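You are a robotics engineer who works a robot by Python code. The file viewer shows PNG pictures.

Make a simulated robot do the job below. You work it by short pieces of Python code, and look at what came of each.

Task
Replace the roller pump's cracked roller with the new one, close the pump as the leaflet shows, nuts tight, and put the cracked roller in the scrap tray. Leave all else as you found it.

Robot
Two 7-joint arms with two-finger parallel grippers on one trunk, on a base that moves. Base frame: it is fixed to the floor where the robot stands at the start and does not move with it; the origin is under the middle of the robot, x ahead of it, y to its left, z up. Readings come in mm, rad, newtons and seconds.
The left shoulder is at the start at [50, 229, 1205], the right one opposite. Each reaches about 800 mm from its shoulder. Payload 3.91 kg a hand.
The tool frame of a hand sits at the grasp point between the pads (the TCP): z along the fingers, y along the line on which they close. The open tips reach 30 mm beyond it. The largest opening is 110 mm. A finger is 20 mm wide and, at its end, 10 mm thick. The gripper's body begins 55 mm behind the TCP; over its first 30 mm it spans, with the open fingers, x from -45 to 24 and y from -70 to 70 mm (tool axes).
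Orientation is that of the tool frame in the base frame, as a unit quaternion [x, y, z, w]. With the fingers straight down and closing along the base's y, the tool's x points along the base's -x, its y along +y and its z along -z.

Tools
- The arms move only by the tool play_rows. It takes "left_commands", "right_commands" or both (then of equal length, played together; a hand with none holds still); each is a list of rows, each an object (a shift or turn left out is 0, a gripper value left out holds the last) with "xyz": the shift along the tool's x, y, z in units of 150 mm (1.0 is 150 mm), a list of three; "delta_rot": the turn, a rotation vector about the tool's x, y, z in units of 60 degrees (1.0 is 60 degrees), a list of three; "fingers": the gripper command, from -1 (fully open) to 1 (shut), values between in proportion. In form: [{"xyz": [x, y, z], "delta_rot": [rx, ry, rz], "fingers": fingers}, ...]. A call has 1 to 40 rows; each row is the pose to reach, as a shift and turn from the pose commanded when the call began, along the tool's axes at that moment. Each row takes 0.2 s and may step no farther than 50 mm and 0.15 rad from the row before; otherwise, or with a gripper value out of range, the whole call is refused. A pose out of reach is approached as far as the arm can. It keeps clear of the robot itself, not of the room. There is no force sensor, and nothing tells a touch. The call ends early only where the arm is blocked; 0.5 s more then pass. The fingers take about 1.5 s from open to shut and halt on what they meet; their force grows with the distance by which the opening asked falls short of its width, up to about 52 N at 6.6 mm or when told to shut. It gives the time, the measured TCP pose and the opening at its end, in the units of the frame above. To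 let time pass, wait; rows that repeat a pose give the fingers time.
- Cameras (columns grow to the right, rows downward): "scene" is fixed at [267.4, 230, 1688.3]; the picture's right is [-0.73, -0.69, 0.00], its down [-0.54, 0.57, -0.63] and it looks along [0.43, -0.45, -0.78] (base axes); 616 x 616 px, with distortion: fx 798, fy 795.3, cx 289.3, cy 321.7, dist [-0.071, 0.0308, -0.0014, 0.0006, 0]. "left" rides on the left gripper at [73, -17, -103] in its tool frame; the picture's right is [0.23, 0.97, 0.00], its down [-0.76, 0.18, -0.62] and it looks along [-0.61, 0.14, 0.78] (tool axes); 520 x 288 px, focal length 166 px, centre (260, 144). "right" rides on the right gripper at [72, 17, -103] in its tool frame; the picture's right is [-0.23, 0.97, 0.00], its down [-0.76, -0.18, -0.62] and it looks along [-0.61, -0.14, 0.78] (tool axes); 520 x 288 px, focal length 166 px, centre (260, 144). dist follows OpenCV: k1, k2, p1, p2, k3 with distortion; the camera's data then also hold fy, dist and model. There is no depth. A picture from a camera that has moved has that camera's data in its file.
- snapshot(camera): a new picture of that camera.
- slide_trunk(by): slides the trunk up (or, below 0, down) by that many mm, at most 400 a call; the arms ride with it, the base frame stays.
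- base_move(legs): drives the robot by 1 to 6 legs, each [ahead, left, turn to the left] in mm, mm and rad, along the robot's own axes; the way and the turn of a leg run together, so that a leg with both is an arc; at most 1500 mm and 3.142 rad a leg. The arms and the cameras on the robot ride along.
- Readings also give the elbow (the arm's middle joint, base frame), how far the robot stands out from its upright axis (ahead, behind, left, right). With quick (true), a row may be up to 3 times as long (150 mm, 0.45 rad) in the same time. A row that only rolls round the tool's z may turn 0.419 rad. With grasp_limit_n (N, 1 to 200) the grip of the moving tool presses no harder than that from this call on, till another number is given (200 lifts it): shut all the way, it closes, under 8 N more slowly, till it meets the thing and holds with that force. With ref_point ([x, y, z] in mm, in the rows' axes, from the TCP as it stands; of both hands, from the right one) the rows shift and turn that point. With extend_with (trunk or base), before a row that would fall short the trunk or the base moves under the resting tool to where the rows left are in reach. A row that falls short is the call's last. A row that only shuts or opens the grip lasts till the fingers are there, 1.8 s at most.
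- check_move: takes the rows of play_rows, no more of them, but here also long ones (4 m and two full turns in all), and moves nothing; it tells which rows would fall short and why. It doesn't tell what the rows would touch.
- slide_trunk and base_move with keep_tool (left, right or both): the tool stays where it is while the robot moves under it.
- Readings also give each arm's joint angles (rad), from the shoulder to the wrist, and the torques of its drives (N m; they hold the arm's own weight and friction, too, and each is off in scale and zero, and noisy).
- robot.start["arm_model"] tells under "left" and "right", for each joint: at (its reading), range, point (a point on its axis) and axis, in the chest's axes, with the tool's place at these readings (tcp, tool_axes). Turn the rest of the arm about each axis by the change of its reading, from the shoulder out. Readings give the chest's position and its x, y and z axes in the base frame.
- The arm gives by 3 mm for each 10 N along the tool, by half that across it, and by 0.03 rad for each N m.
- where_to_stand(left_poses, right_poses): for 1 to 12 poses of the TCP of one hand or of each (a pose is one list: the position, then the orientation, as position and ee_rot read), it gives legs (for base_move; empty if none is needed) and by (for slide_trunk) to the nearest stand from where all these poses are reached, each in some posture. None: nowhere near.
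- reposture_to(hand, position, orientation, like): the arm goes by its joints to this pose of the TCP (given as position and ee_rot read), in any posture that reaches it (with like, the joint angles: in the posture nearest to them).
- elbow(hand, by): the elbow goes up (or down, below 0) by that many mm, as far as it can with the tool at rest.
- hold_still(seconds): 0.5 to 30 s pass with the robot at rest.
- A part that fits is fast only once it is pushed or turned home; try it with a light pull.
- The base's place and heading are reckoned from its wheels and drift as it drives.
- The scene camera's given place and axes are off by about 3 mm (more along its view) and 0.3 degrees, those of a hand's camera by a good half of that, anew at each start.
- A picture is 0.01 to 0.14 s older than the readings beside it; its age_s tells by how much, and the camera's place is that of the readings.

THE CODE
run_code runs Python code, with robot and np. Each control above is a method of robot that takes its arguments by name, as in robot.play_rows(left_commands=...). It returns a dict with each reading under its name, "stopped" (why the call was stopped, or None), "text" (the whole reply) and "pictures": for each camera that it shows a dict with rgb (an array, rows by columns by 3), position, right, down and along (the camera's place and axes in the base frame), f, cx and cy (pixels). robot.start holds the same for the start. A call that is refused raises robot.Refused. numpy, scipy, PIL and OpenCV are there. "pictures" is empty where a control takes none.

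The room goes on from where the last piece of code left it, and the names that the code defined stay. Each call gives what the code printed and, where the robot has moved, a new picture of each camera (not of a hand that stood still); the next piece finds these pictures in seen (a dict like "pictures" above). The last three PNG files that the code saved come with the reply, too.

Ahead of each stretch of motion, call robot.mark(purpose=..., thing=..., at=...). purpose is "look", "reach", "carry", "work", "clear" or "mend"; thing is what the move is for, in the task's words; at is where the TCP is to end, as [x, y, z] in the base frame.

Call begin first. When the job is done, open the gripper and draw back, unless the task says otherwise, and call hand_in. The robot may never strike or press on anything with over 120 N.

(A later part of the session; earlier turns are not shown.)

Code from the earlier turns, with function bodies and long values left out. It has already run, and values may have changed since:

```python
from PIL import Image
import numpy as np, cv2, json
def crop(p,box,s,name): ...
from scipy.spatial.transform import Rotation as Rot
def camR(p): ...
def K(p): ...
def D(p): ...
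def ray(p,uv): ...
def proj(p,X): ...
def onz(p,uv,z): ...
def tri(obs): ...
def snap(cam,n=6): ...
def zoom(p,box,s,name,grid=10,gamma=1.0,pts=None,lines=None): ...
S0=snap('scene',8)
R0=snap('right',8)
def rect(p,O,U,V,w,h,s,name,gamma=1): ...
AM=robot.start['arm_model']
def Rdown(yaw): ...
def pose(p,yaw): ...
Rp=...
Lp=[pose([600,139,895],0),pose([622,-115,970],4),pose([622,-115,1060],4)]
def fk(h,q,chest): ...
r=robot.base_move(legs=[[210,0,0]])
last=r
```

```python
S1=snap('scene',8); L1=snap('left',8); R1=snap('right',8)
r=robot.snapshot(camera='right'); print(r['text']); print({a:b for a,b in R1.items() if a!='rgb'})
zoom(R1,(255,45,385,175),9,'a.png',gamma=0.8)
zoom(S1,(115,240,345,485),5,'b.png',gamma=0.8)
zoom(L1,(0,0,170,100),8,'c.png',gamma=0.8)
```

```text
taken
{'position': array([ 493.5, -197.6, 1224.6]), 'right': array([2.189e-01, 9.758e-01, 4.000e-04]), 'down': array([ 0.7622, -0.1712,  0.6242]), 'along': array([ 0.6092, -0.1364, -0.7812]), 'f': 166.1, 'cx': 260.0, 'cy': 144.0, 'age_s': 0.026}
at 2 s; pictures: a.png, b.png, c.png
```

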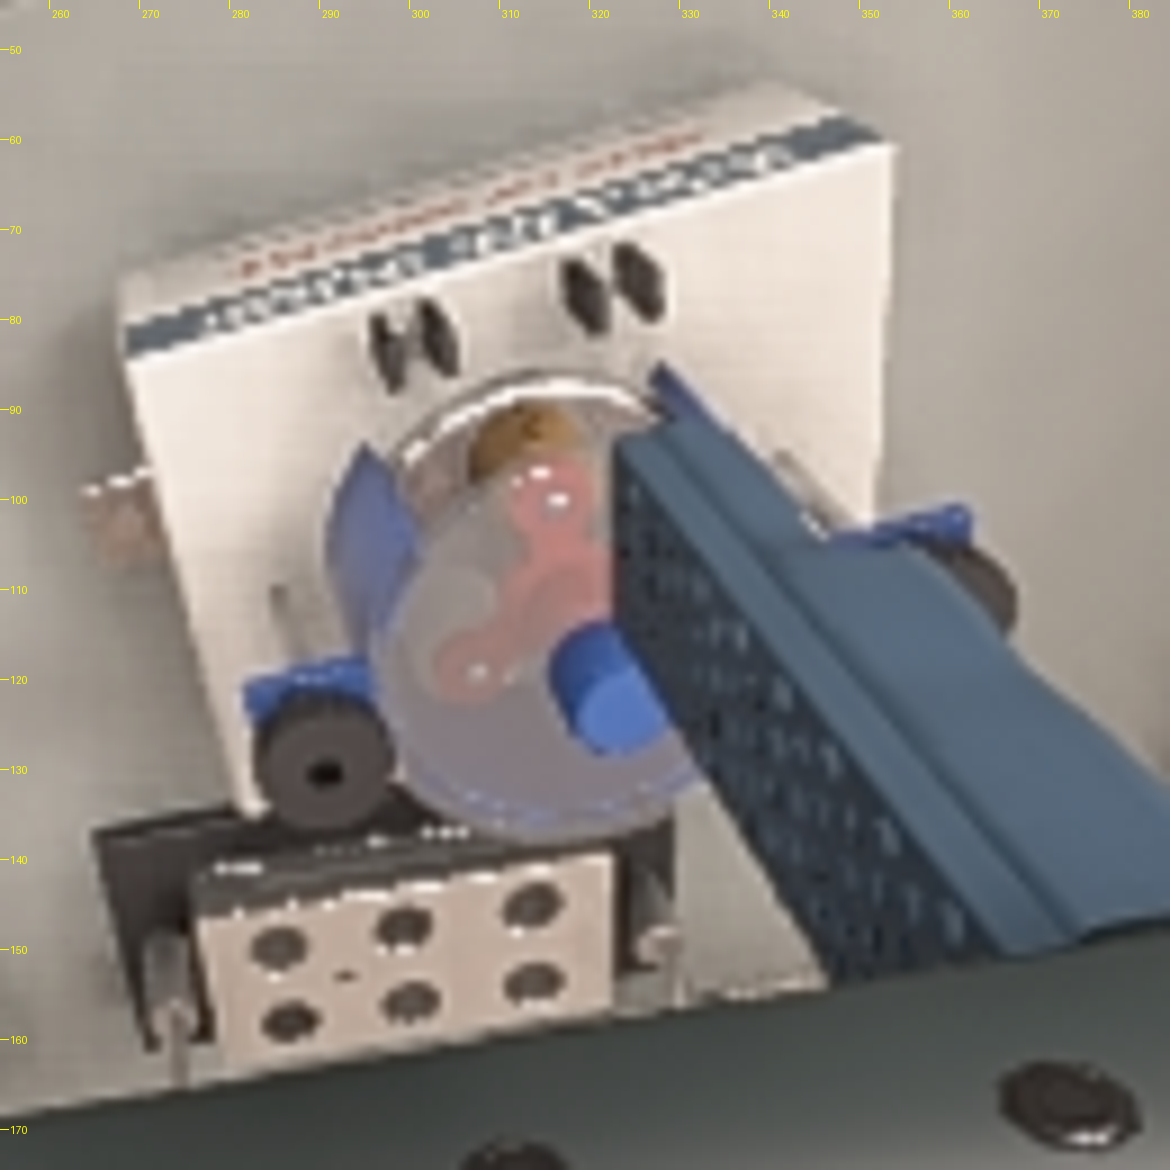

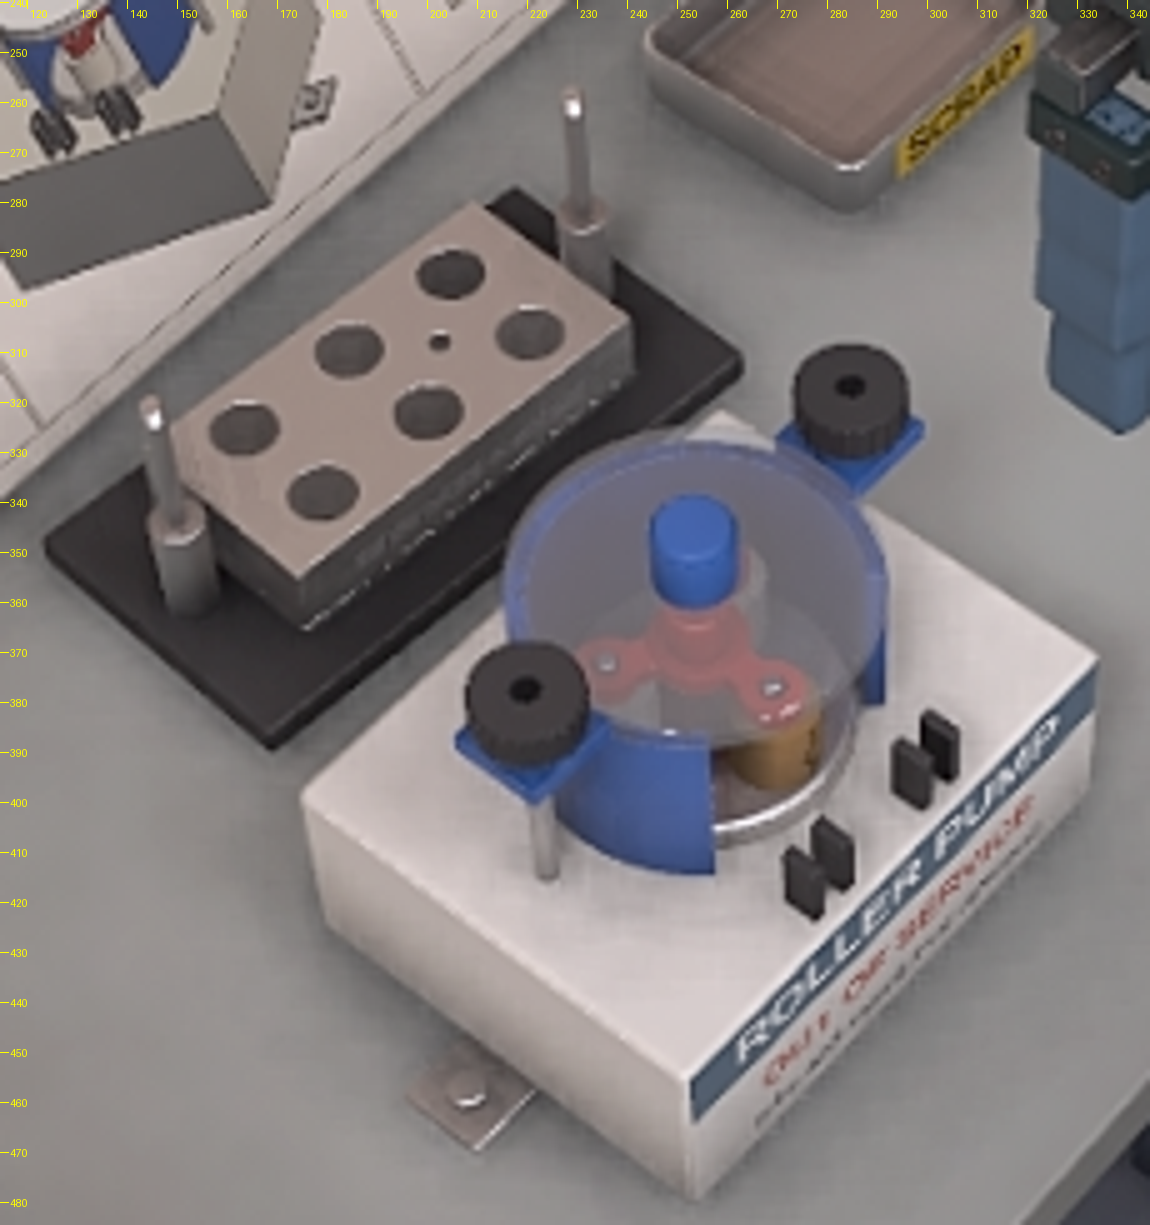

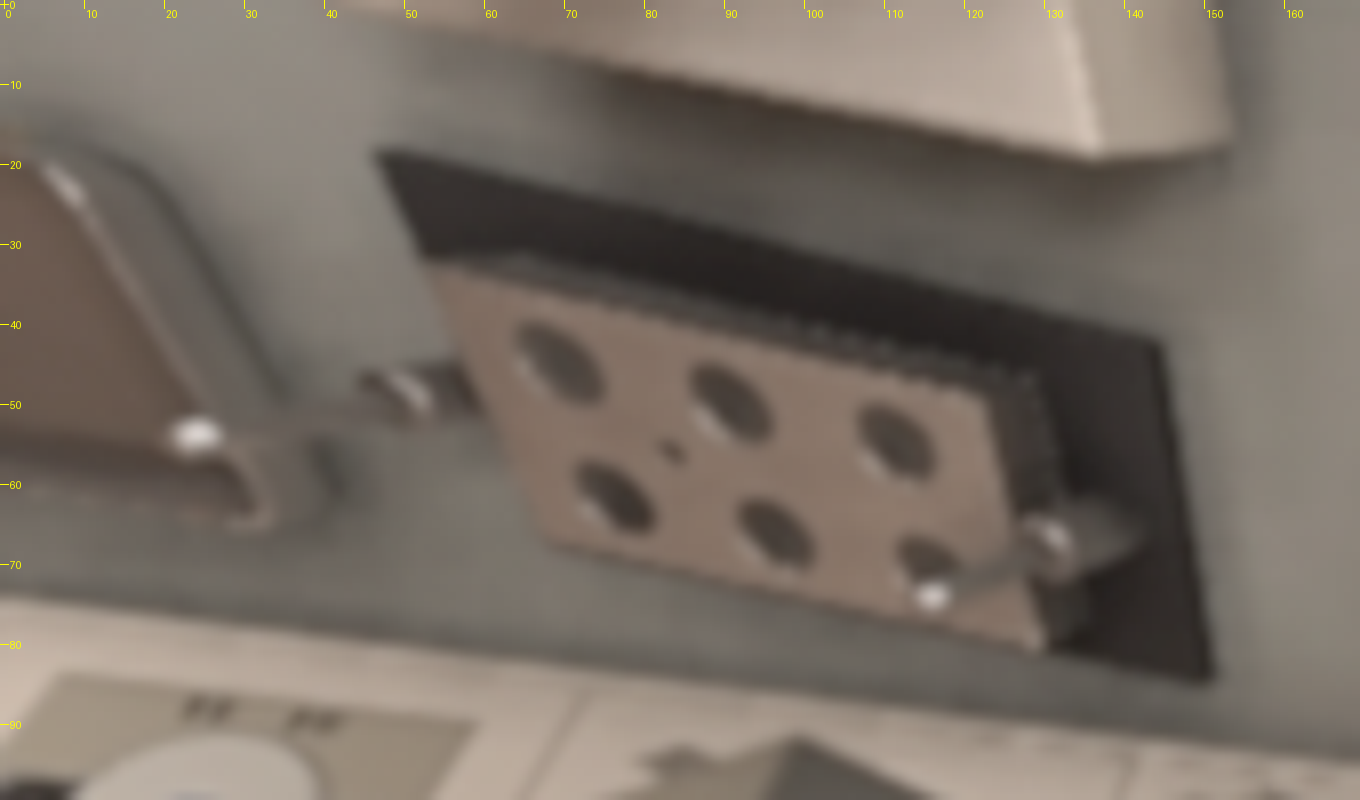

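```python
OBS={ 'nutR':[(S1,(284.6,316.7)),(R1,(290.5,130.5))],
 'knob':[(S1,(253.2,345)),(R1,(323.7,124.0))],
 'FRt':[(S1,(334.5,371.5)),(R1,(268.4,84.6))],
 'FLt':[(S1,(252.3,454.8)),(R1,(354.2,60.5))],
 'BLt':[(S1,(174.6,398.5)),(L1,(136.6,19.8))],
 'h1':[(S1,(220.5,306.1)),(R1,(285.4,150.0)),(L1,(69.3,45.2))],
 'h2':[(S1,(200.2,321.8)),(R1,(299.4,147.8)),(L1,(90.7,50.1))],
 'h3':[(S1,(179.1,337.9)),(R1,(313.6,145.2)),(L1,(111.4,55.0))],
 'h4':[(S1,(204.6,294.2)),(R1,(286.7,158.2)),(L1,(76.2,62.0))],
 'h5':[(S1,(184.3,309.5)),(R1,(300.2,156.0)),(L1,(96.4,66.4))],
 'h0':[(S1,(202.5,307.7)),(R1,(293.0,152.9)),(L1,(83.4,56.0))],
 'pinF':[(S1,(269.2,377.0)),(R1,(316.5,100.1))],
 'new':[(S1,(113.0,591.0)),(R1,(464.5,33))]}
for k,o in OBS.items(): print(k,tri(o))
zoom(R1,(440,15,480,50),16,'a.png',gamma=0.8,grid=5)
zoom(R1,(385,75,450,145),12,'b.png',gamma=0.8,grid=5)
zoom(S1,(10,440,100,520),10,'c.png',gamma=0.8,grid=5)
```

```text
nutR (array([ 662.5, -181.3,  985.4]), [[0.0, 0.1], [-0.0, 0.1]])
knob (array([ 658.4, -126.6,  989.2]), [[-0.2, -0.3], [0.0, -0.2]])
FRt (array([ 603.4, -205.6,  909.1]), [[0.5, 0.4], [0.1, 0.4]])
FLt (array([592.4, -55.8, 916.1]), [[0.2, 0.2], [0.0, 0.2]])
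BLt (array([707.4, -46. , 923.6]), [[0.5, -2.1], [1.6, -0.4]])
h1 (array([ 785.2, -193.4,  895.8]), [[2.3, -1.4], [0.6, 0.2], [1.9, 0.4]])
h2 (array([ 784.9, -157.3,  896. ]), [[2.2, -1.3], [0.5, 0.1], [1.7, 0.5]])
h3 (array([ 785. , -121.4,  895.6]), [[2.3, -1.1], [0.5, 0.3], [1.6, 0.5]])
h4 (array([ 815.4, -193.5,  895.4]), [[2.3, -1.4], [0.6, 0.2], [1.8, 0.4]])
h5 (array([ 815.1, -157.3,  895.5]), [[2.3, -1.2], [0.5, 0.2], [1.6, 0.4]])
h0 (array([ 799.8, -175.2,  895.8]), [[2.3, -1.0], [0.5, 0.3], [1.7, 0.4]])
pinF (array([ 634.9, -127.3,  948.6]), [[0.4, 0.4], [0.0, 0.4]])
new (array([600. , 143.2, 878.3]), [[-0.2, -0.2], [0.0, -0.2]])
at 2 s; pictures: a.png, b.png, c.png
```

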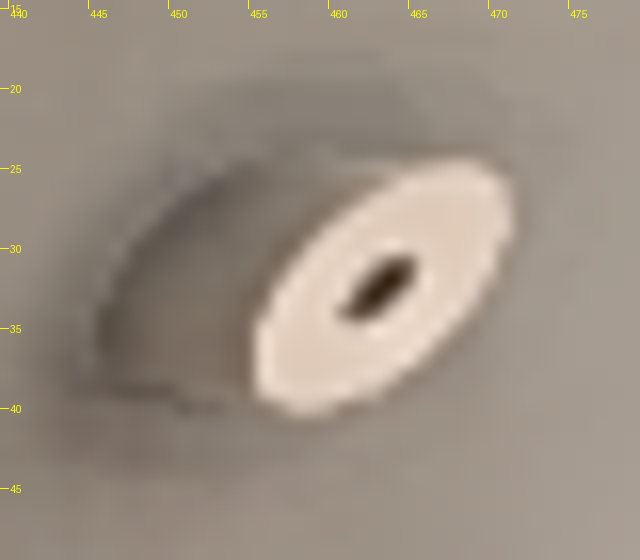

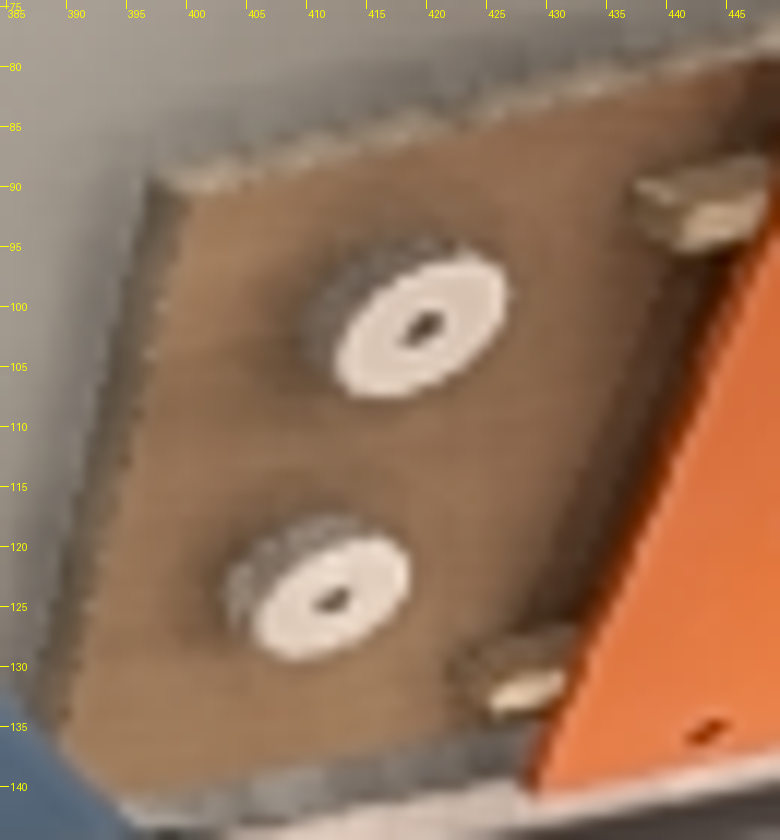

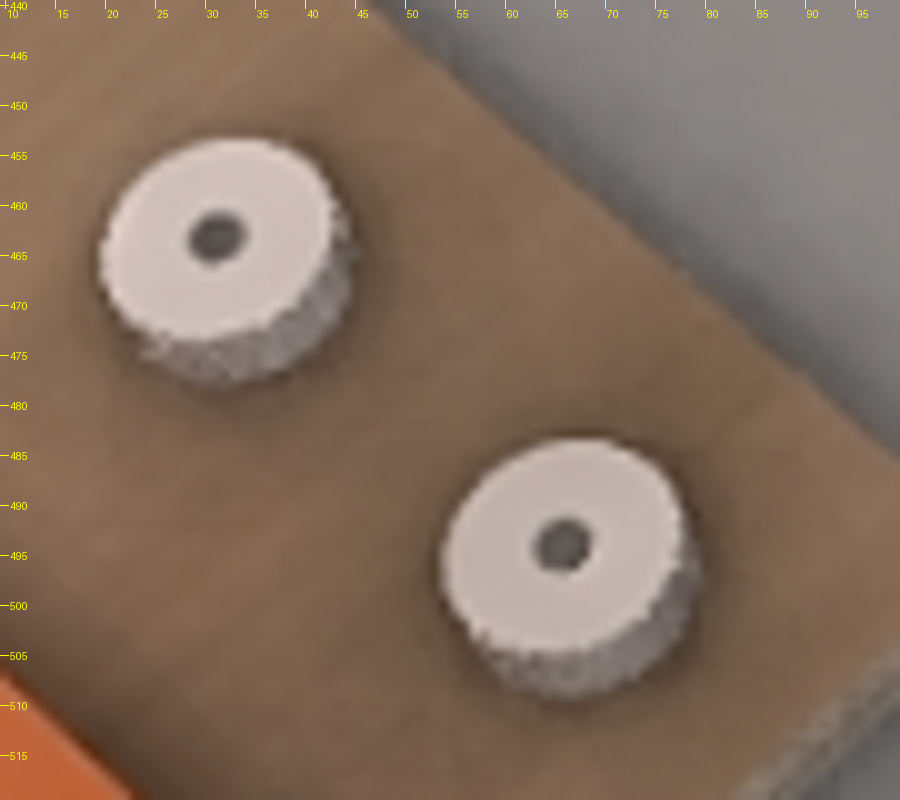

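```python
CMD={h:[np.array(last[h+'_position'],float),Rot.from_quat(last[h+'_ee_rot'])] for h in ('left','right')}
YAW={'left':0.55,'right':0.55}; WID={'left':110.,'right':110.}
for h in CMD: CMD[h][1]=Rdown(0.55)
def fcmd(w): return float(np.clip(1-2*w/110.,-1,1))
def plan(h,wps,v=35.,w=0.13,ease=True):
    # wps: list of (pos, yaw deg, width[, speed mm/row]); returns list of (pos,yaw,width)
    p,y,g=CMD[h][0].copy(),YAW[h],WID[h]; out=[]
    for wp in wps:
        p1=p if wp[0] is None else np.array(wp[0],float); y1=y if wp[1] is None else wp[1]; g1=g if wp[2] is None else wp[2]
        vv=wp[3] if len(wp)>3 else v
        d=np.linalg.norm(p1-p); a=abs(np.radians(y1-y))
        ww=w if d>1e-6 else (wp[4] if len(wp)>4 else 0.38)
        n=max(1,int(np.ceil(max(d/vv,a/ww)-1e-9)))
        for i in range(1,n+1):
            s=i/n; out.append((p+(p1-p)*s,y+(y1-y)*s,g+(g1-g)*s))
        p,y,g=p1,y1,g1
    return out
def torows(h,seq):
    p0,R0_=CMD[h]; rows=[]
    for p,y,g in seq:
        d=R0_.inv().apply(p-p0)/150.
        rows.append({'xyz':[float(x) for x in d],'delta_rot':[0.,0.,float(-(y-YAW[h])/60.)],'fingers':fcmd(g)})
    return rows
LOG=[]
def yawof(q):
    M=Rot.from_quat(q).as_matrix(); return np.degrees(np.arctan2(-M[1,0],-M[0,0]))
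def report(h,r):
    p=np.array(r[h+'_position']); M=Rot.from_quat(r[h+'_ee_rot']).as_matrix()
    dy=(yawof(r[h+'_ee_rot'])-YAW[h]+180)%360-180
    print(f"t{r['t']} {h} pos{p} err{(p-CMD[h][0]).round(1)} yaw{YAW[h]:.1f} dyaw{dy:.2f} tilt{(M[:2,2]*1000).round(0)} w{r[h+'_width']} q{r[h+'_joint angles']} tq{r[h+'_joint torques']} stop:{r['stopped']}")
def play(h,seq,quiet=False,**kw):
    global last
    while seq:
        part,seq=seq[:40],seq[40:]
        r=robot.play_rows(**{h+'_commands':torows(h,part)},**kw); last=r
        p,y,g=part[-1]; CMD[h]=[np.array(p),Rdown(y)]; YAW[h]=y; WID[h]=g
        LOG.append((h,p,y,g,{k:v for k,v in r.items() if k!='pictures'}))
        if not quiet or r['stopped']: report(h,r)
        if r['stopped']: print(r['text']); raise RuntimeError('stopped')
    return r
def go(h,*wps,**kw): return play(h,plan(h,list(wps)),**kw)
def check(h,*wps):
    print(robot.check_move(**{h+'_commands':torows(h,plan(h,list(wps)))})['text'])
V={}
def view(name,h='right',n=5):
    p=snap(h,n); p['tcp']=np.array(last[h+'_position'],float); p['quat']=np.array(last[h+'_ee_rot'],float); p['hand']=h; V[name]=p; return p
for nm,p,h in (('R1',R1,'right'),('L1',L1,'left')):
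    p['tcp']=np.array(last[h+'_position'],float); p['quat']=np.array(last[h+'_ee_rot'],float); p['hand']=h; V[nm]=p
V['S']=S1
check('right',([650,-178,1085],-90,70),([657,-178,1060],-180,50),([660,-180,1040],-270,45))
```

```text
every row is in reach
at 2 s; pictures: scene
```

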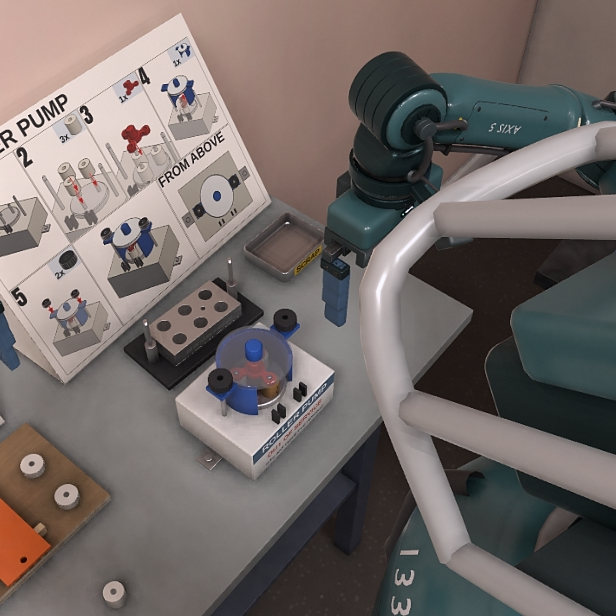

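```python
robot.mark(purpose="reach",thing="right nut",at=[660,-180,1010])
go('right',([645,-180,1085],-90,75))
p=view('R2'); S2=snap('scene',5)
zoom(p,(130,0,390,170),5,'a.png',gamma=0.8)
```

```text
t5.0 right pos[ 645.3 -177.7 1084.7] err[ 0.3  2.3 -0.3] yaw-90.0 dyaw-0.16 tilt[0. 0.] w74.7 q[1.587, 0.794, -1.384, 1.881, -1.499, 1.758, -0.463] tq[12.68, -0.67, 8.58, -0.1, -0.34, -0.06, 0.03] stop:None
at 5 s; pictures: scene, right, a.png
```

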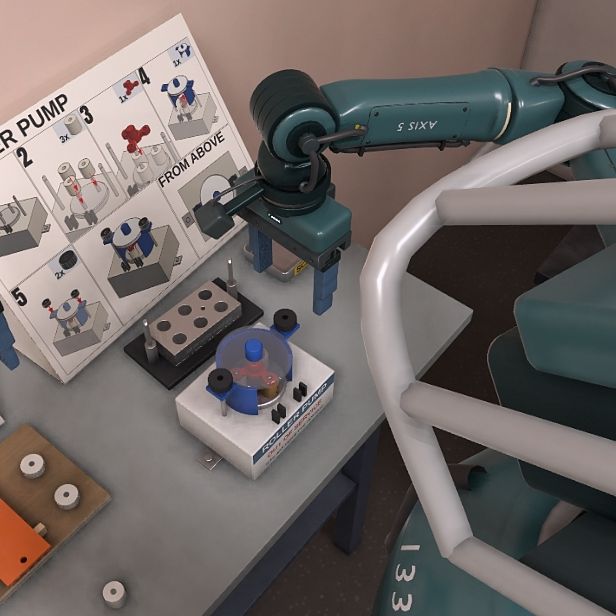

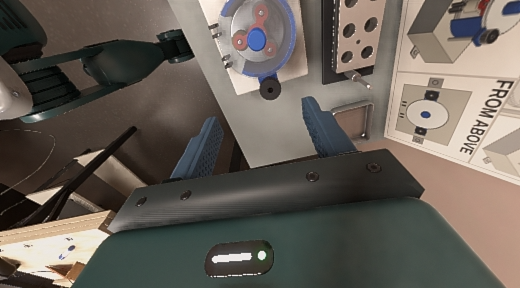

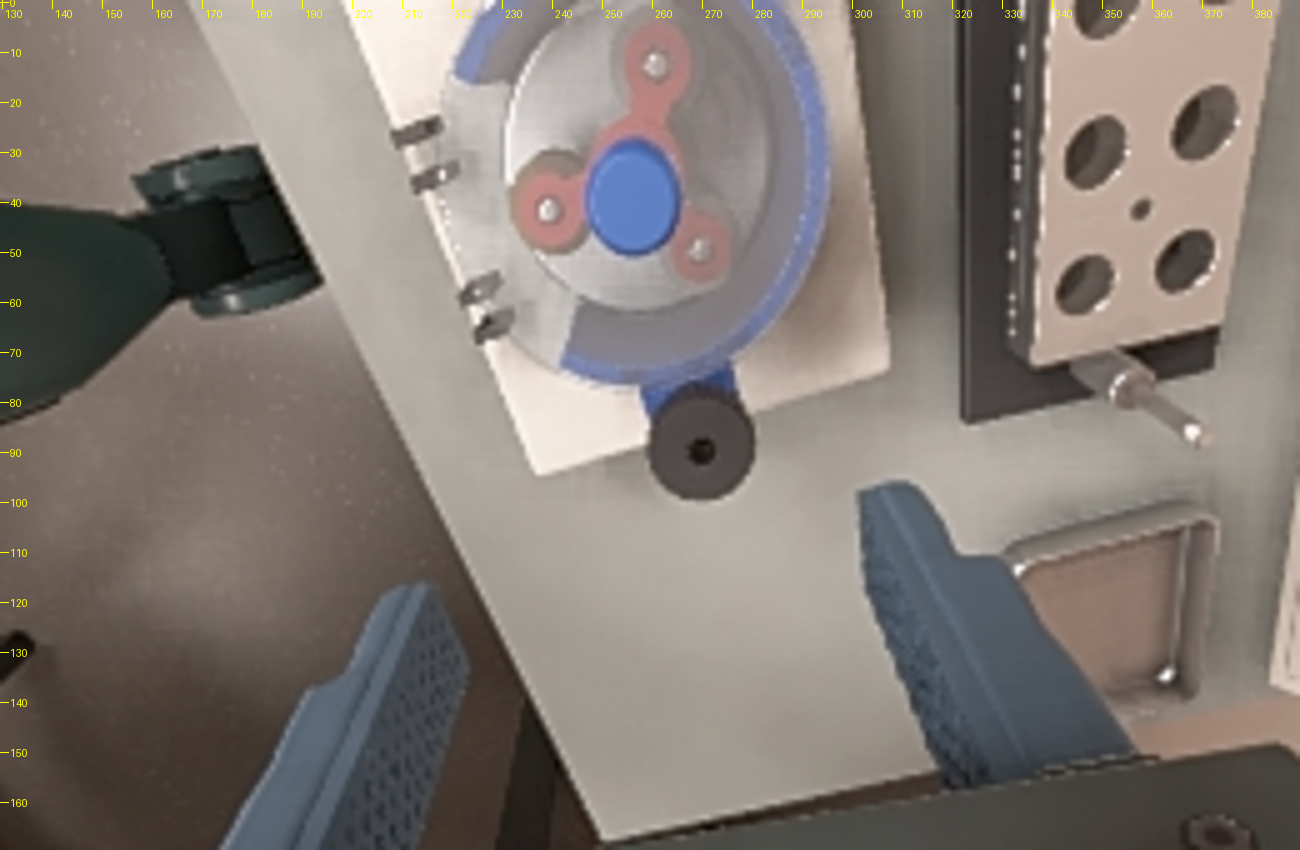

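```python
R2=V['R2']
zoom(R2,(225,0,310,105),10,'a.png',gamma=0.8,grid=5)
zoom(R2,(320,0,390,95),10,'b.png',gamma=0.8,grid=5)
print(tri([(R1,(290.5,130.5)),(R2,(269.8,89.7))]))
print(tri([(R1,(323.7,124.0)),(R2,(256.2,39.5))]))
print(tri([(R1,(316.5,100.1)),(R2,(239.2,41.5))]))
print(tri([(R1,(268.4,84.6)),(R2,(237,94.6))]))
print(tri([(R1,(293.0,152.9)),(R2,(357.8,41.5))]))
```

```text
(array([ 656.8, -181.2,  992.6]), [[0.3, -0.3], [0.4, 0.5]])
(array([ 653.8, -127.4,  995.5]), [[0.7, -0.4], [0.8, 1.0]])
(array([ 631. , -128.4,  954.3]), [[0.2, -0.2], [0.3, 0.3]])
(array([ 599.1, -204.7,  918.2]), [[0.3, -0.3], [0.4, 0.4]])
(array([ 798.9, -175.9,  894.8]), [[0.1, -0.2], [0.2, 0.3]])
at 5 s; pictures: a.png, b.png
```

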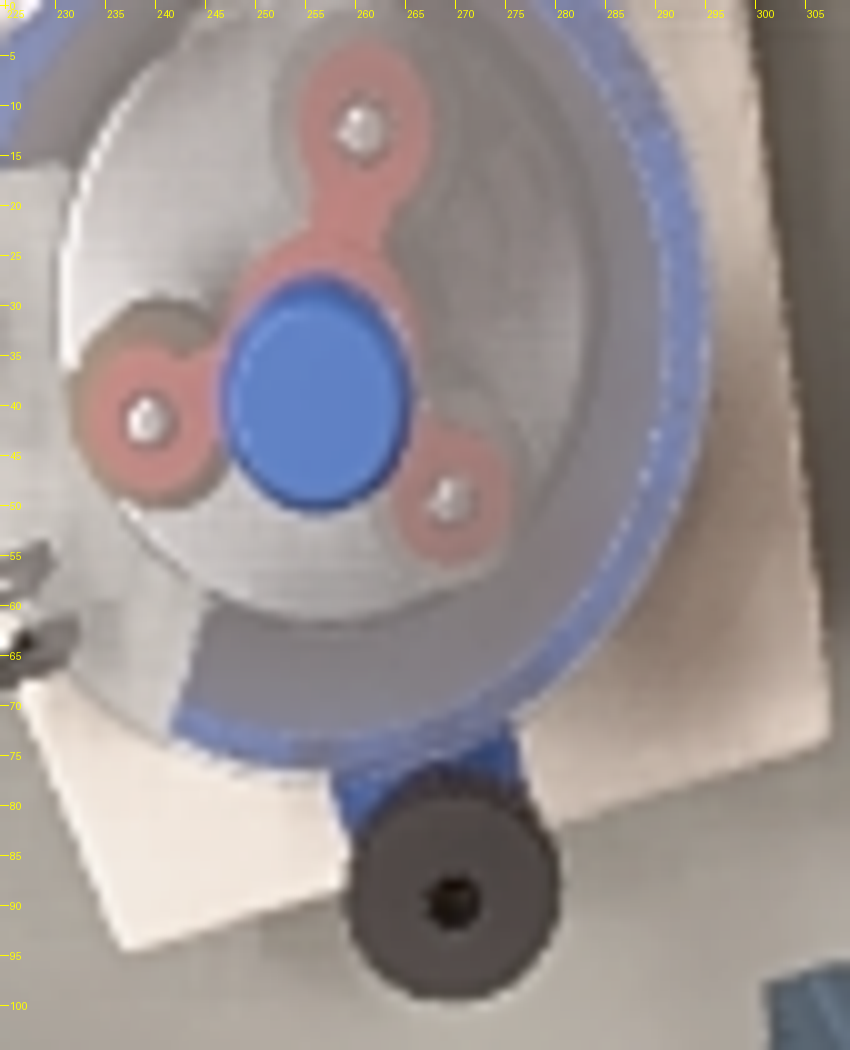

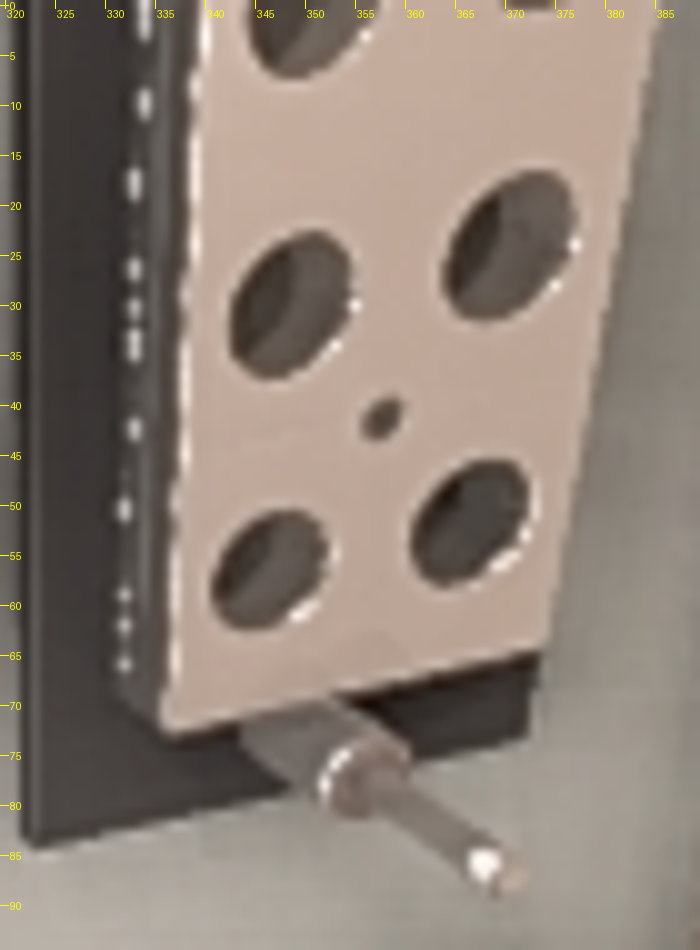

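```python
go('right',([654,-182,1062],-180,55))
R3=view('R3'); S3=snap('scene',5)
go('right',([657,-183,1038],-270,44))
R4=view('R4'); S4=snap('scene',5)
zoom(R3,(170,0,420,170),5,'a.png',gamma=0.8)
zoom(R4,(170,0,420,170),5,'b.png',gamma=0.8)
zoom(S4,(220,230,340,370),8,'c.png',gamma=0.8)
```

```text
t8.3 right pos[ 653.9 -181.1 1063.1] err[-0.1  0.9  1.1] yaw-180.0 dyaw0.23 tilt[-4.  2.] w54.4 q[1.543, 0.796, -1.417, 1.857, -1.548, 1.705, 1.07] tq[12.75, -0.52, 8.48, 0.45, -0.32, 0.01, -0.1] stop:None
t11.3 right pos[ 657.7 -181.2 1037.8] err[ 0.7  1.8 -0.2] yaw-270.0 dyaw0.00 tilt[1. 1.] w44.5 q[1.492, 0.794, -1.435, 1.852, -1.602, 1.663, 2.634] tq[12.94, -0.41, 8.83, 0.33, -0.29, 0.07, 0.04] stop:None
at 11 s; pictures: scene, right, a.png, b.png, c.png
```

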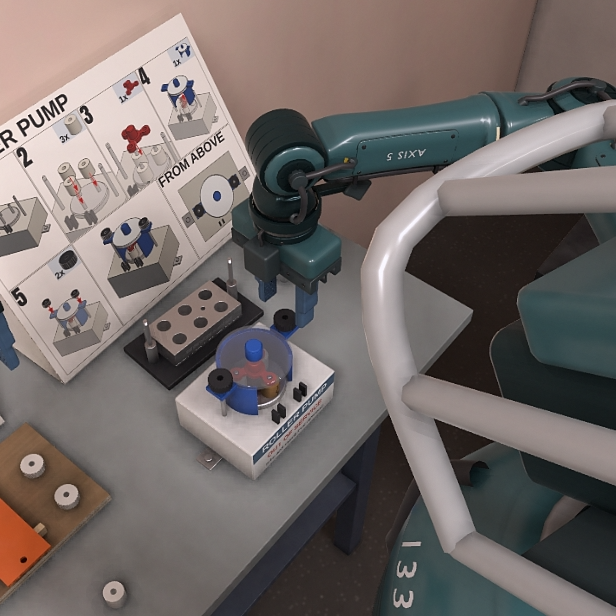

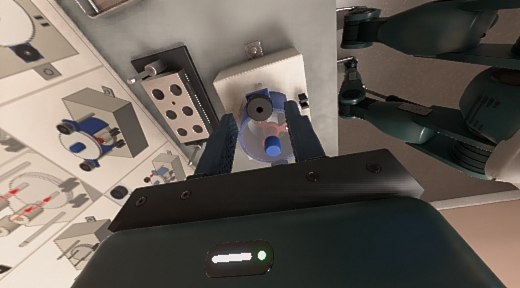

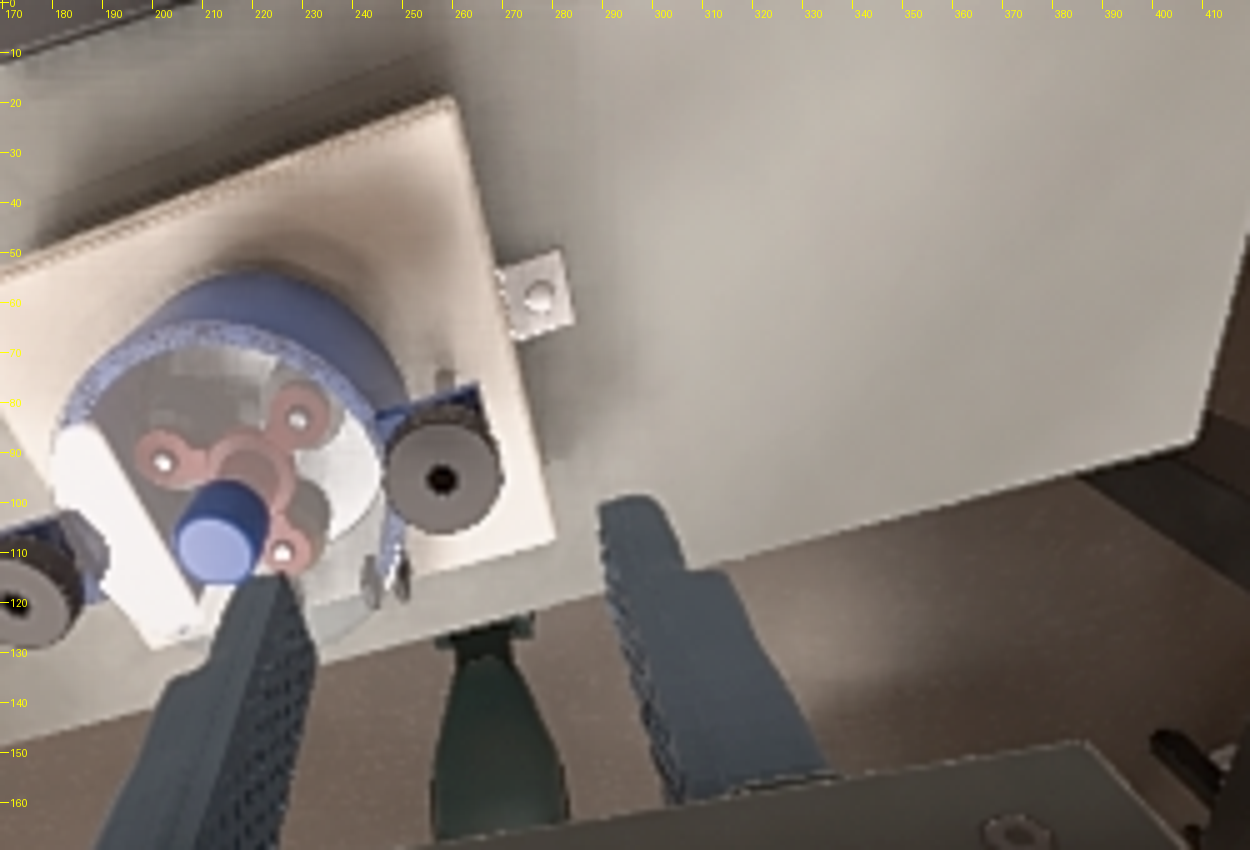

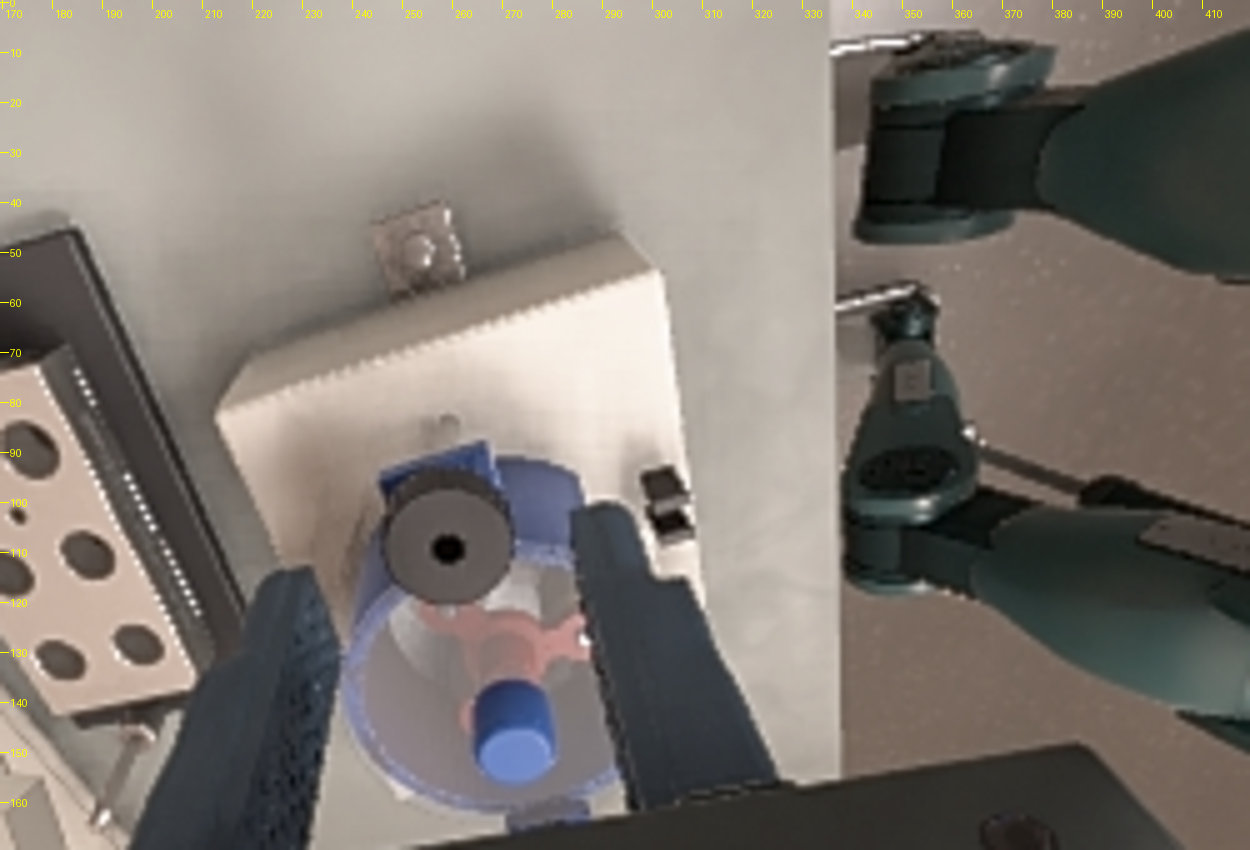

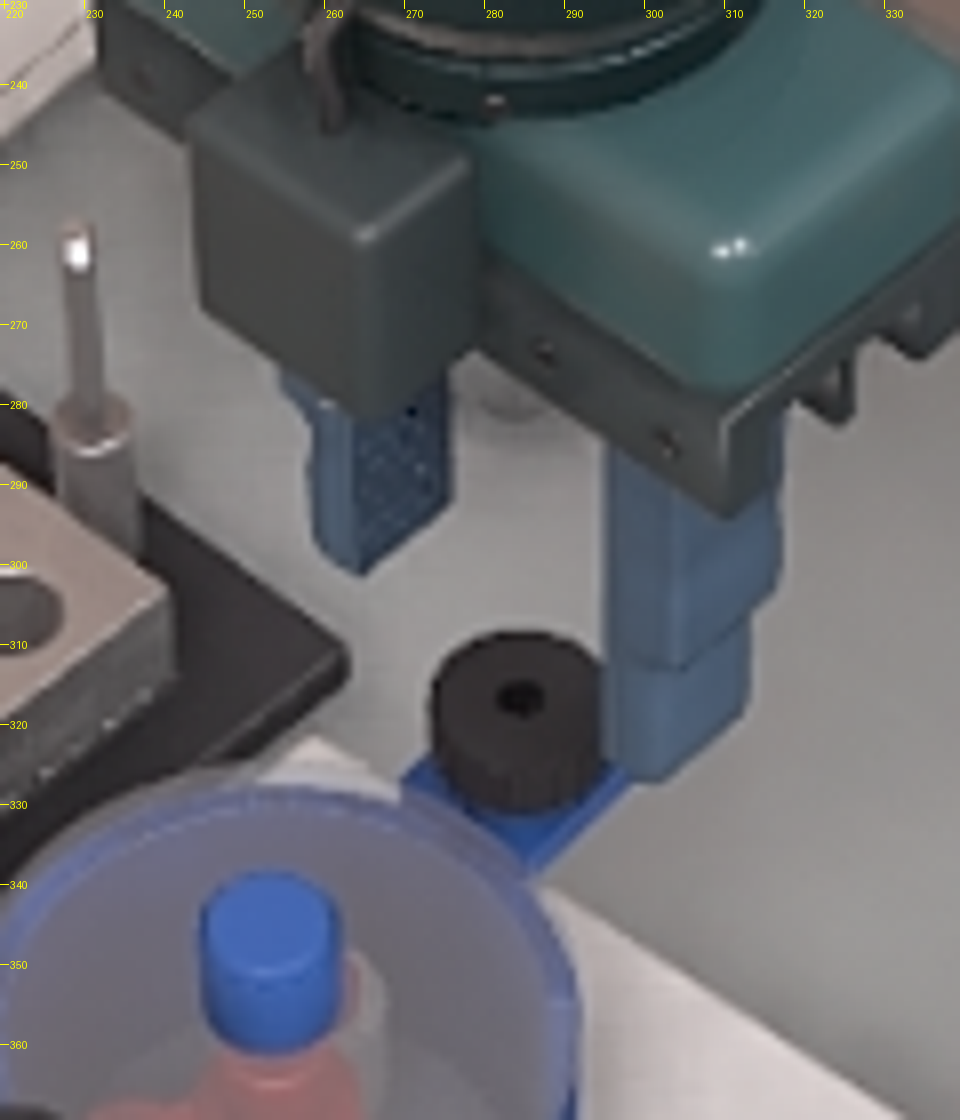

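```python
def cen(p,uv,rad,dark=True,ch=None):
    a=p['rgb'].astype(float); a=a.mean(2) if ch is None else ch(a)
    u,v=uv
    for it in range(4):
        vv,uu=np.mgrid[0:a.shape[0],0:a.shape[1]]
        d=np.hypot(uu-u,vv-v); m=d<=rad; ring=(d>rad-0.8)&(d<=rad+0.5)
        bg=np.median(a[ring]); s=(bg-a) if dark else (a-bg)
        pk=np.percentile(s[m],90); w=np.clip((s-0.15*pk)/(0.6*pk),0,1)*m
        u,v=(w*uu).sum()/w.sum(),(w*vv).sum()/w.sum()
    return (round(u,2),round(v,2))
F={}
def add(pt,v,uv,sig=0.3,rad=None,dark=True):
    if rad: uv=cen(V[v],uv,rad,dark)
    F[(pt,v)]=(uv,sig); return uv
for a in [('nutR','S',(284.6,316.7),.15,5),('nutR','R1',(290.5,130.5),.15,3.5),('nutR','R2',(269.8,89.7),.15,5),('nutR','R3',(258,95.5),.15,5.5),('nutR','R4',(259.2,109.3),.15,5.5),
 ('nutL','S',(219.5,377.5),.15,5),('nutL','R3',(172.3,120.3),.2,5),
 ('h0','S',(202.5,307.7),.2,4),('h0','R1',(293,152.9),.2,2.5),('h0','R2',(357.8,41.5),.15,4),('h0','R4',(173,102.7),.2,3),('h0','L1',(83.4,56),.2,3.2),
 ('h1','S',(220.5,306.1),.3,9),('h1','R1',(285.4,150),.25,4.5),('h1','R2',(346.5,56.5),.3,9),('h1','R4',(175.5,89.5),.3,8),('h1','L1',(69.3,45.2),.3,8.5),
 ('h2','S',(200.2,321.8),.3,9),('h2','R1',(299.4,147.8),.25,4.5),('h2','R2',(348.5,30),.3,10),('h2','R4',(187,110.5),.3,7.5),('h2','L1',(90.7,50.1),.3,8),
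 ('h3','S',(179.1,337.9),.3,9),('h3','R1',(313.6,145.2),.25,4.5),('h3','R4',(197,128.3),.3,7),('h3','L1',(111.4,55),.3,7.5),
 ('h5','S',(184.3,309.5),.3,9),('h5','R1',(300.2,156),.25,4.5),('h5','R2',(370.5,24),.3,10.5),('h5','R4',(171,115),.3,7),('h5','L1',(96.4,66.4),.3,7.5),
 ('new','S',(113,591),.2,6),('new','R1',(463.2,32.5),.3,4.5),
 ('w1','S',(65.7,494),.2,5),('w1','R1',(419.8,101.8),.2,3.5),('w1','L1',(235,48),.2,3.5),
 ('w2','S',(31.2,463.3),.2,5),('w2','R1',(412.2,124.5),.2,3),('w2','L1',(232,78.5),.2,3.2)]:
    print(a[0],a[1],add(*a),end='; ')
zoom(R3,(165,10,290,135),8,'a.png',gamma=0.9,grid=5)
zoom(R4,(205,35,320,165),8,'b.png',gamma=0.9,grid=5)
zoom(L1,(210,20,270,105),8,'c.png',gamma=0.9,grid=5,pts=[F['w1','L1'][0],F['w2','L1'][0]])
```

```text
nutR S (np.float64(284.63), np.float64(316.8)); nutR R1 (np.float64(290.65), np.float64(130.56)); nutR R2 (np.float64(269.9), np.float64(89.77)); nutR R3 (np.float64(257.99), np.float64(95.46)); nutR R4 (np.float64(259.17), np.float64(109.41)); nutL S (np.float64(219.61), np.float64(377.55)); nutL R3 (np.float64(172.55), np.float64(120.49)); h0 S (np.float64(202.5), np.float64(308.09)); h0 R1 (np.float64(292.96), np.float64(152.96)); h0 R2 (np.float64(357.69), np.float64(41.42)); h0 R4 (np.float64(173.16), np.float64(102.62)); h0 L1 (np.float64(83.5), np.float64(55.93)); h1 S (np.float64(220.6), np.float64(306.48)); h1 R1 (np.float64(285.55), np.float64(149.88)); h1 R2 (np.float64(346.37), np.float64(56.5)); h1 R4 (np.float64(175.51), np.float64(89.52)); h1 L1 (np.float64(70.02), np.float64(44.55)); h2 S (np.float64(200.29), np.float64(322.22)); h2 R1 (np.float64(299.37), np.float64(147.5)); h2 R2 (np.float64(348.52), np.float64(30.06)); h2 R4 (np.float64(187.23), np.float64(110.61)); h2 L1 (np.float64(91.25), np.float64(49.3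)); h3 S (np.float64(179.19), np.float64(338.39)); h3 R1 (np.float64(313.7), np.float64(145.1)); h3 R4 (np.float64(197.36), np.float64(128.46)); h3 L1 (np.float64(111.75), np.float64(54.65)); h5 S (np.float64(184.41), np.float64(309.85)); h5 R1 (np.float64(300.22), np.float64(156.05)); h5 R2 (np.float64(370.36), np.float64(24.2)); h5 R4 (np.float64(170.85), np.float64(114.28)); h5 L1 (np.float64(96.61), np.float64(66.22)); new S (np.float64(112.93), np.float64(591.16)); new R1 (np.float64(463.23), np.float64(32.55)); w1 S (np.float64(65.78), np.float64(494.04)); w1 R1 (np.float64(419.79), np.float64(101.97)); w1 L1 (np.float64(233.85), np.float64(48.14)); w2 S (np.float64(31.22), np.float64(463.3)); w2 R1 (np.float64(412.29), np.float64(124.55)); w2 L1 (np.float64(231.87), np.float64(79.03));
at 11 s; pictures: a.png, b.png, c.png
```

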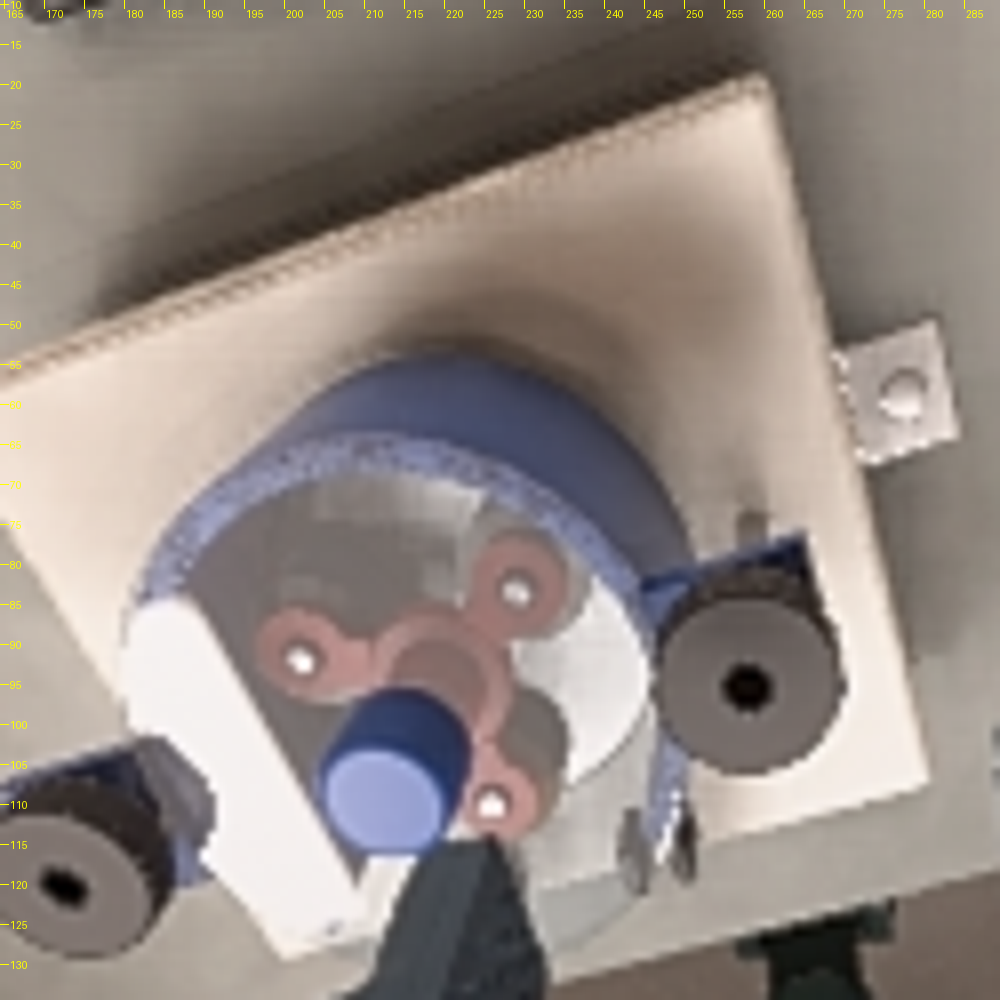

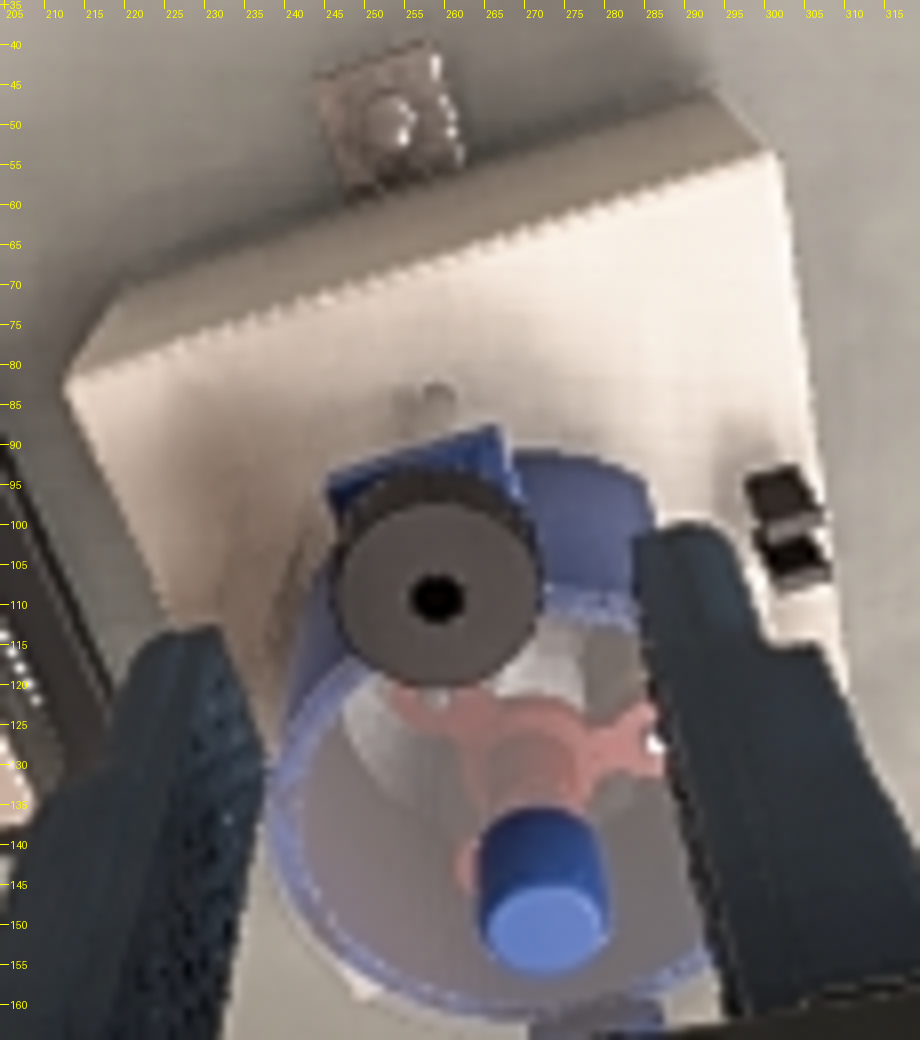

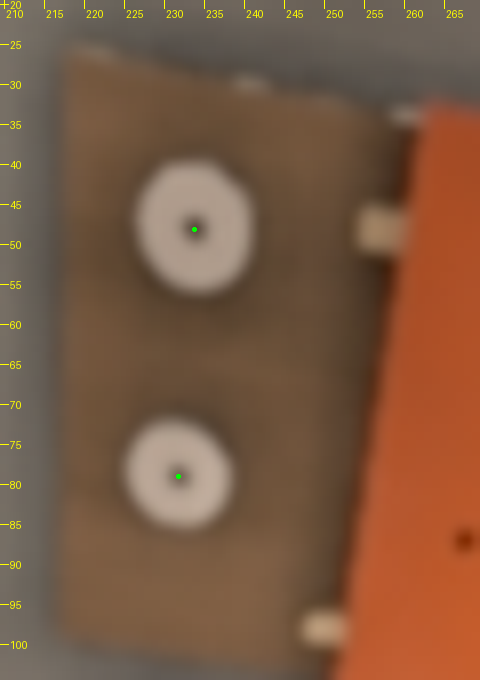

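```python
for a in [('knob','S',(253.2,344.9),.3),('knob','R2',(256.1,39.9),.4),('knob','R3',(212.7,109.7),.3),('knob','R4',(272.7,150.8),.3),('knob','R1',(323.8,124.0),.4),
 ('pinF','S',(269.2,377),.3),('pinF','R1',(316.5,100.1),.4),('pinF','R2',(239.3,41.4),.3),('pinF','R3',(226,110),.3),
 ('pinL','S',(235.9,372.3),.3),('pinL','R2',(260.5,12.3),.3),('pinL','R3',(202.2,91.7),.3),
 ('pinR','R1',(307.7,119),.4),('pinR','R2',(269.5,49.2),.3),('pinR','R3',(229,83.3),.3),
 ('FRt','S',(334.5,371.3),.5),('FRt','R1',(268.4,84.6),.5),('FRt','R2',(236.8,94.7),.4),('FRt','R3',(280.7,107.3),.4),('FRt','R4',(301.7,53.2),.4),
 ('FLt','S',(252.3,454.8),.5),('FLt','R1',(354.2,60.5),.5),('FLt','R3',(199.8,129.6),.5),
 ('BRt','S',(258.7,321.3),.5),('BRt','R2',(307.7,73.3),.4),('BRt','R4',(212.2,82.5),.5),
 ('BLt','S',(174.6,398.5),.5),('BLt','L1',(136.6,19.8),.6)]: add(*a)
def mount(p):
    Rt=Rot.from_quat(p['quat']); return Rt.inv().apply(p['position']-p['tcp']), camR(p)@Rt.as_matrix()
for k in V:
    if k!='S': print(k,mount(V[k])[0].round(2),mount(V[k])[1].round(4).ravel())
```

```text
R1 [  71.92   18.42 -103.4 ] [-2.286e-01  9.735e-01 -4.000e-04 -7.605e-01 -1.788e-01 -6.243e-01
 -6.078e-01 -1.425e-01  7.812e-01]
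L1 [  72.97  -16.08 -103.22] [ 0.2279  0.9737 -0.0011 -0.7621  0.1777 -0.6226 -0.6061  0.1427  0.7825]
R2 [  71.95   16.5  -105.  ] [-2.289e-01  9.735e-01 -2.000e-04 -7.602e-01 -1.788e-01 -6.246e-01
 -6.080e-01 -1.428e-01  7.810e-01]
R3 [  72.92   16.99 -103.63] [-2.306e-01  9.731e-01 -7.000e-04 -7.614e-01 -1.809e-01 -6.225e-01
 -6.058e-01 -1.430e-01  7.826e-01]
R4 [  72.15   17.25 -105.23] [-2.283e-01  9.736e-01 -5.000e-04 -7.640e-01 -1.795e-01 -6.198e-01
 -6.035e-01 -1.411e-01  7.848e-01]
at 11 s; pictures: none, as the robot has not moved
```

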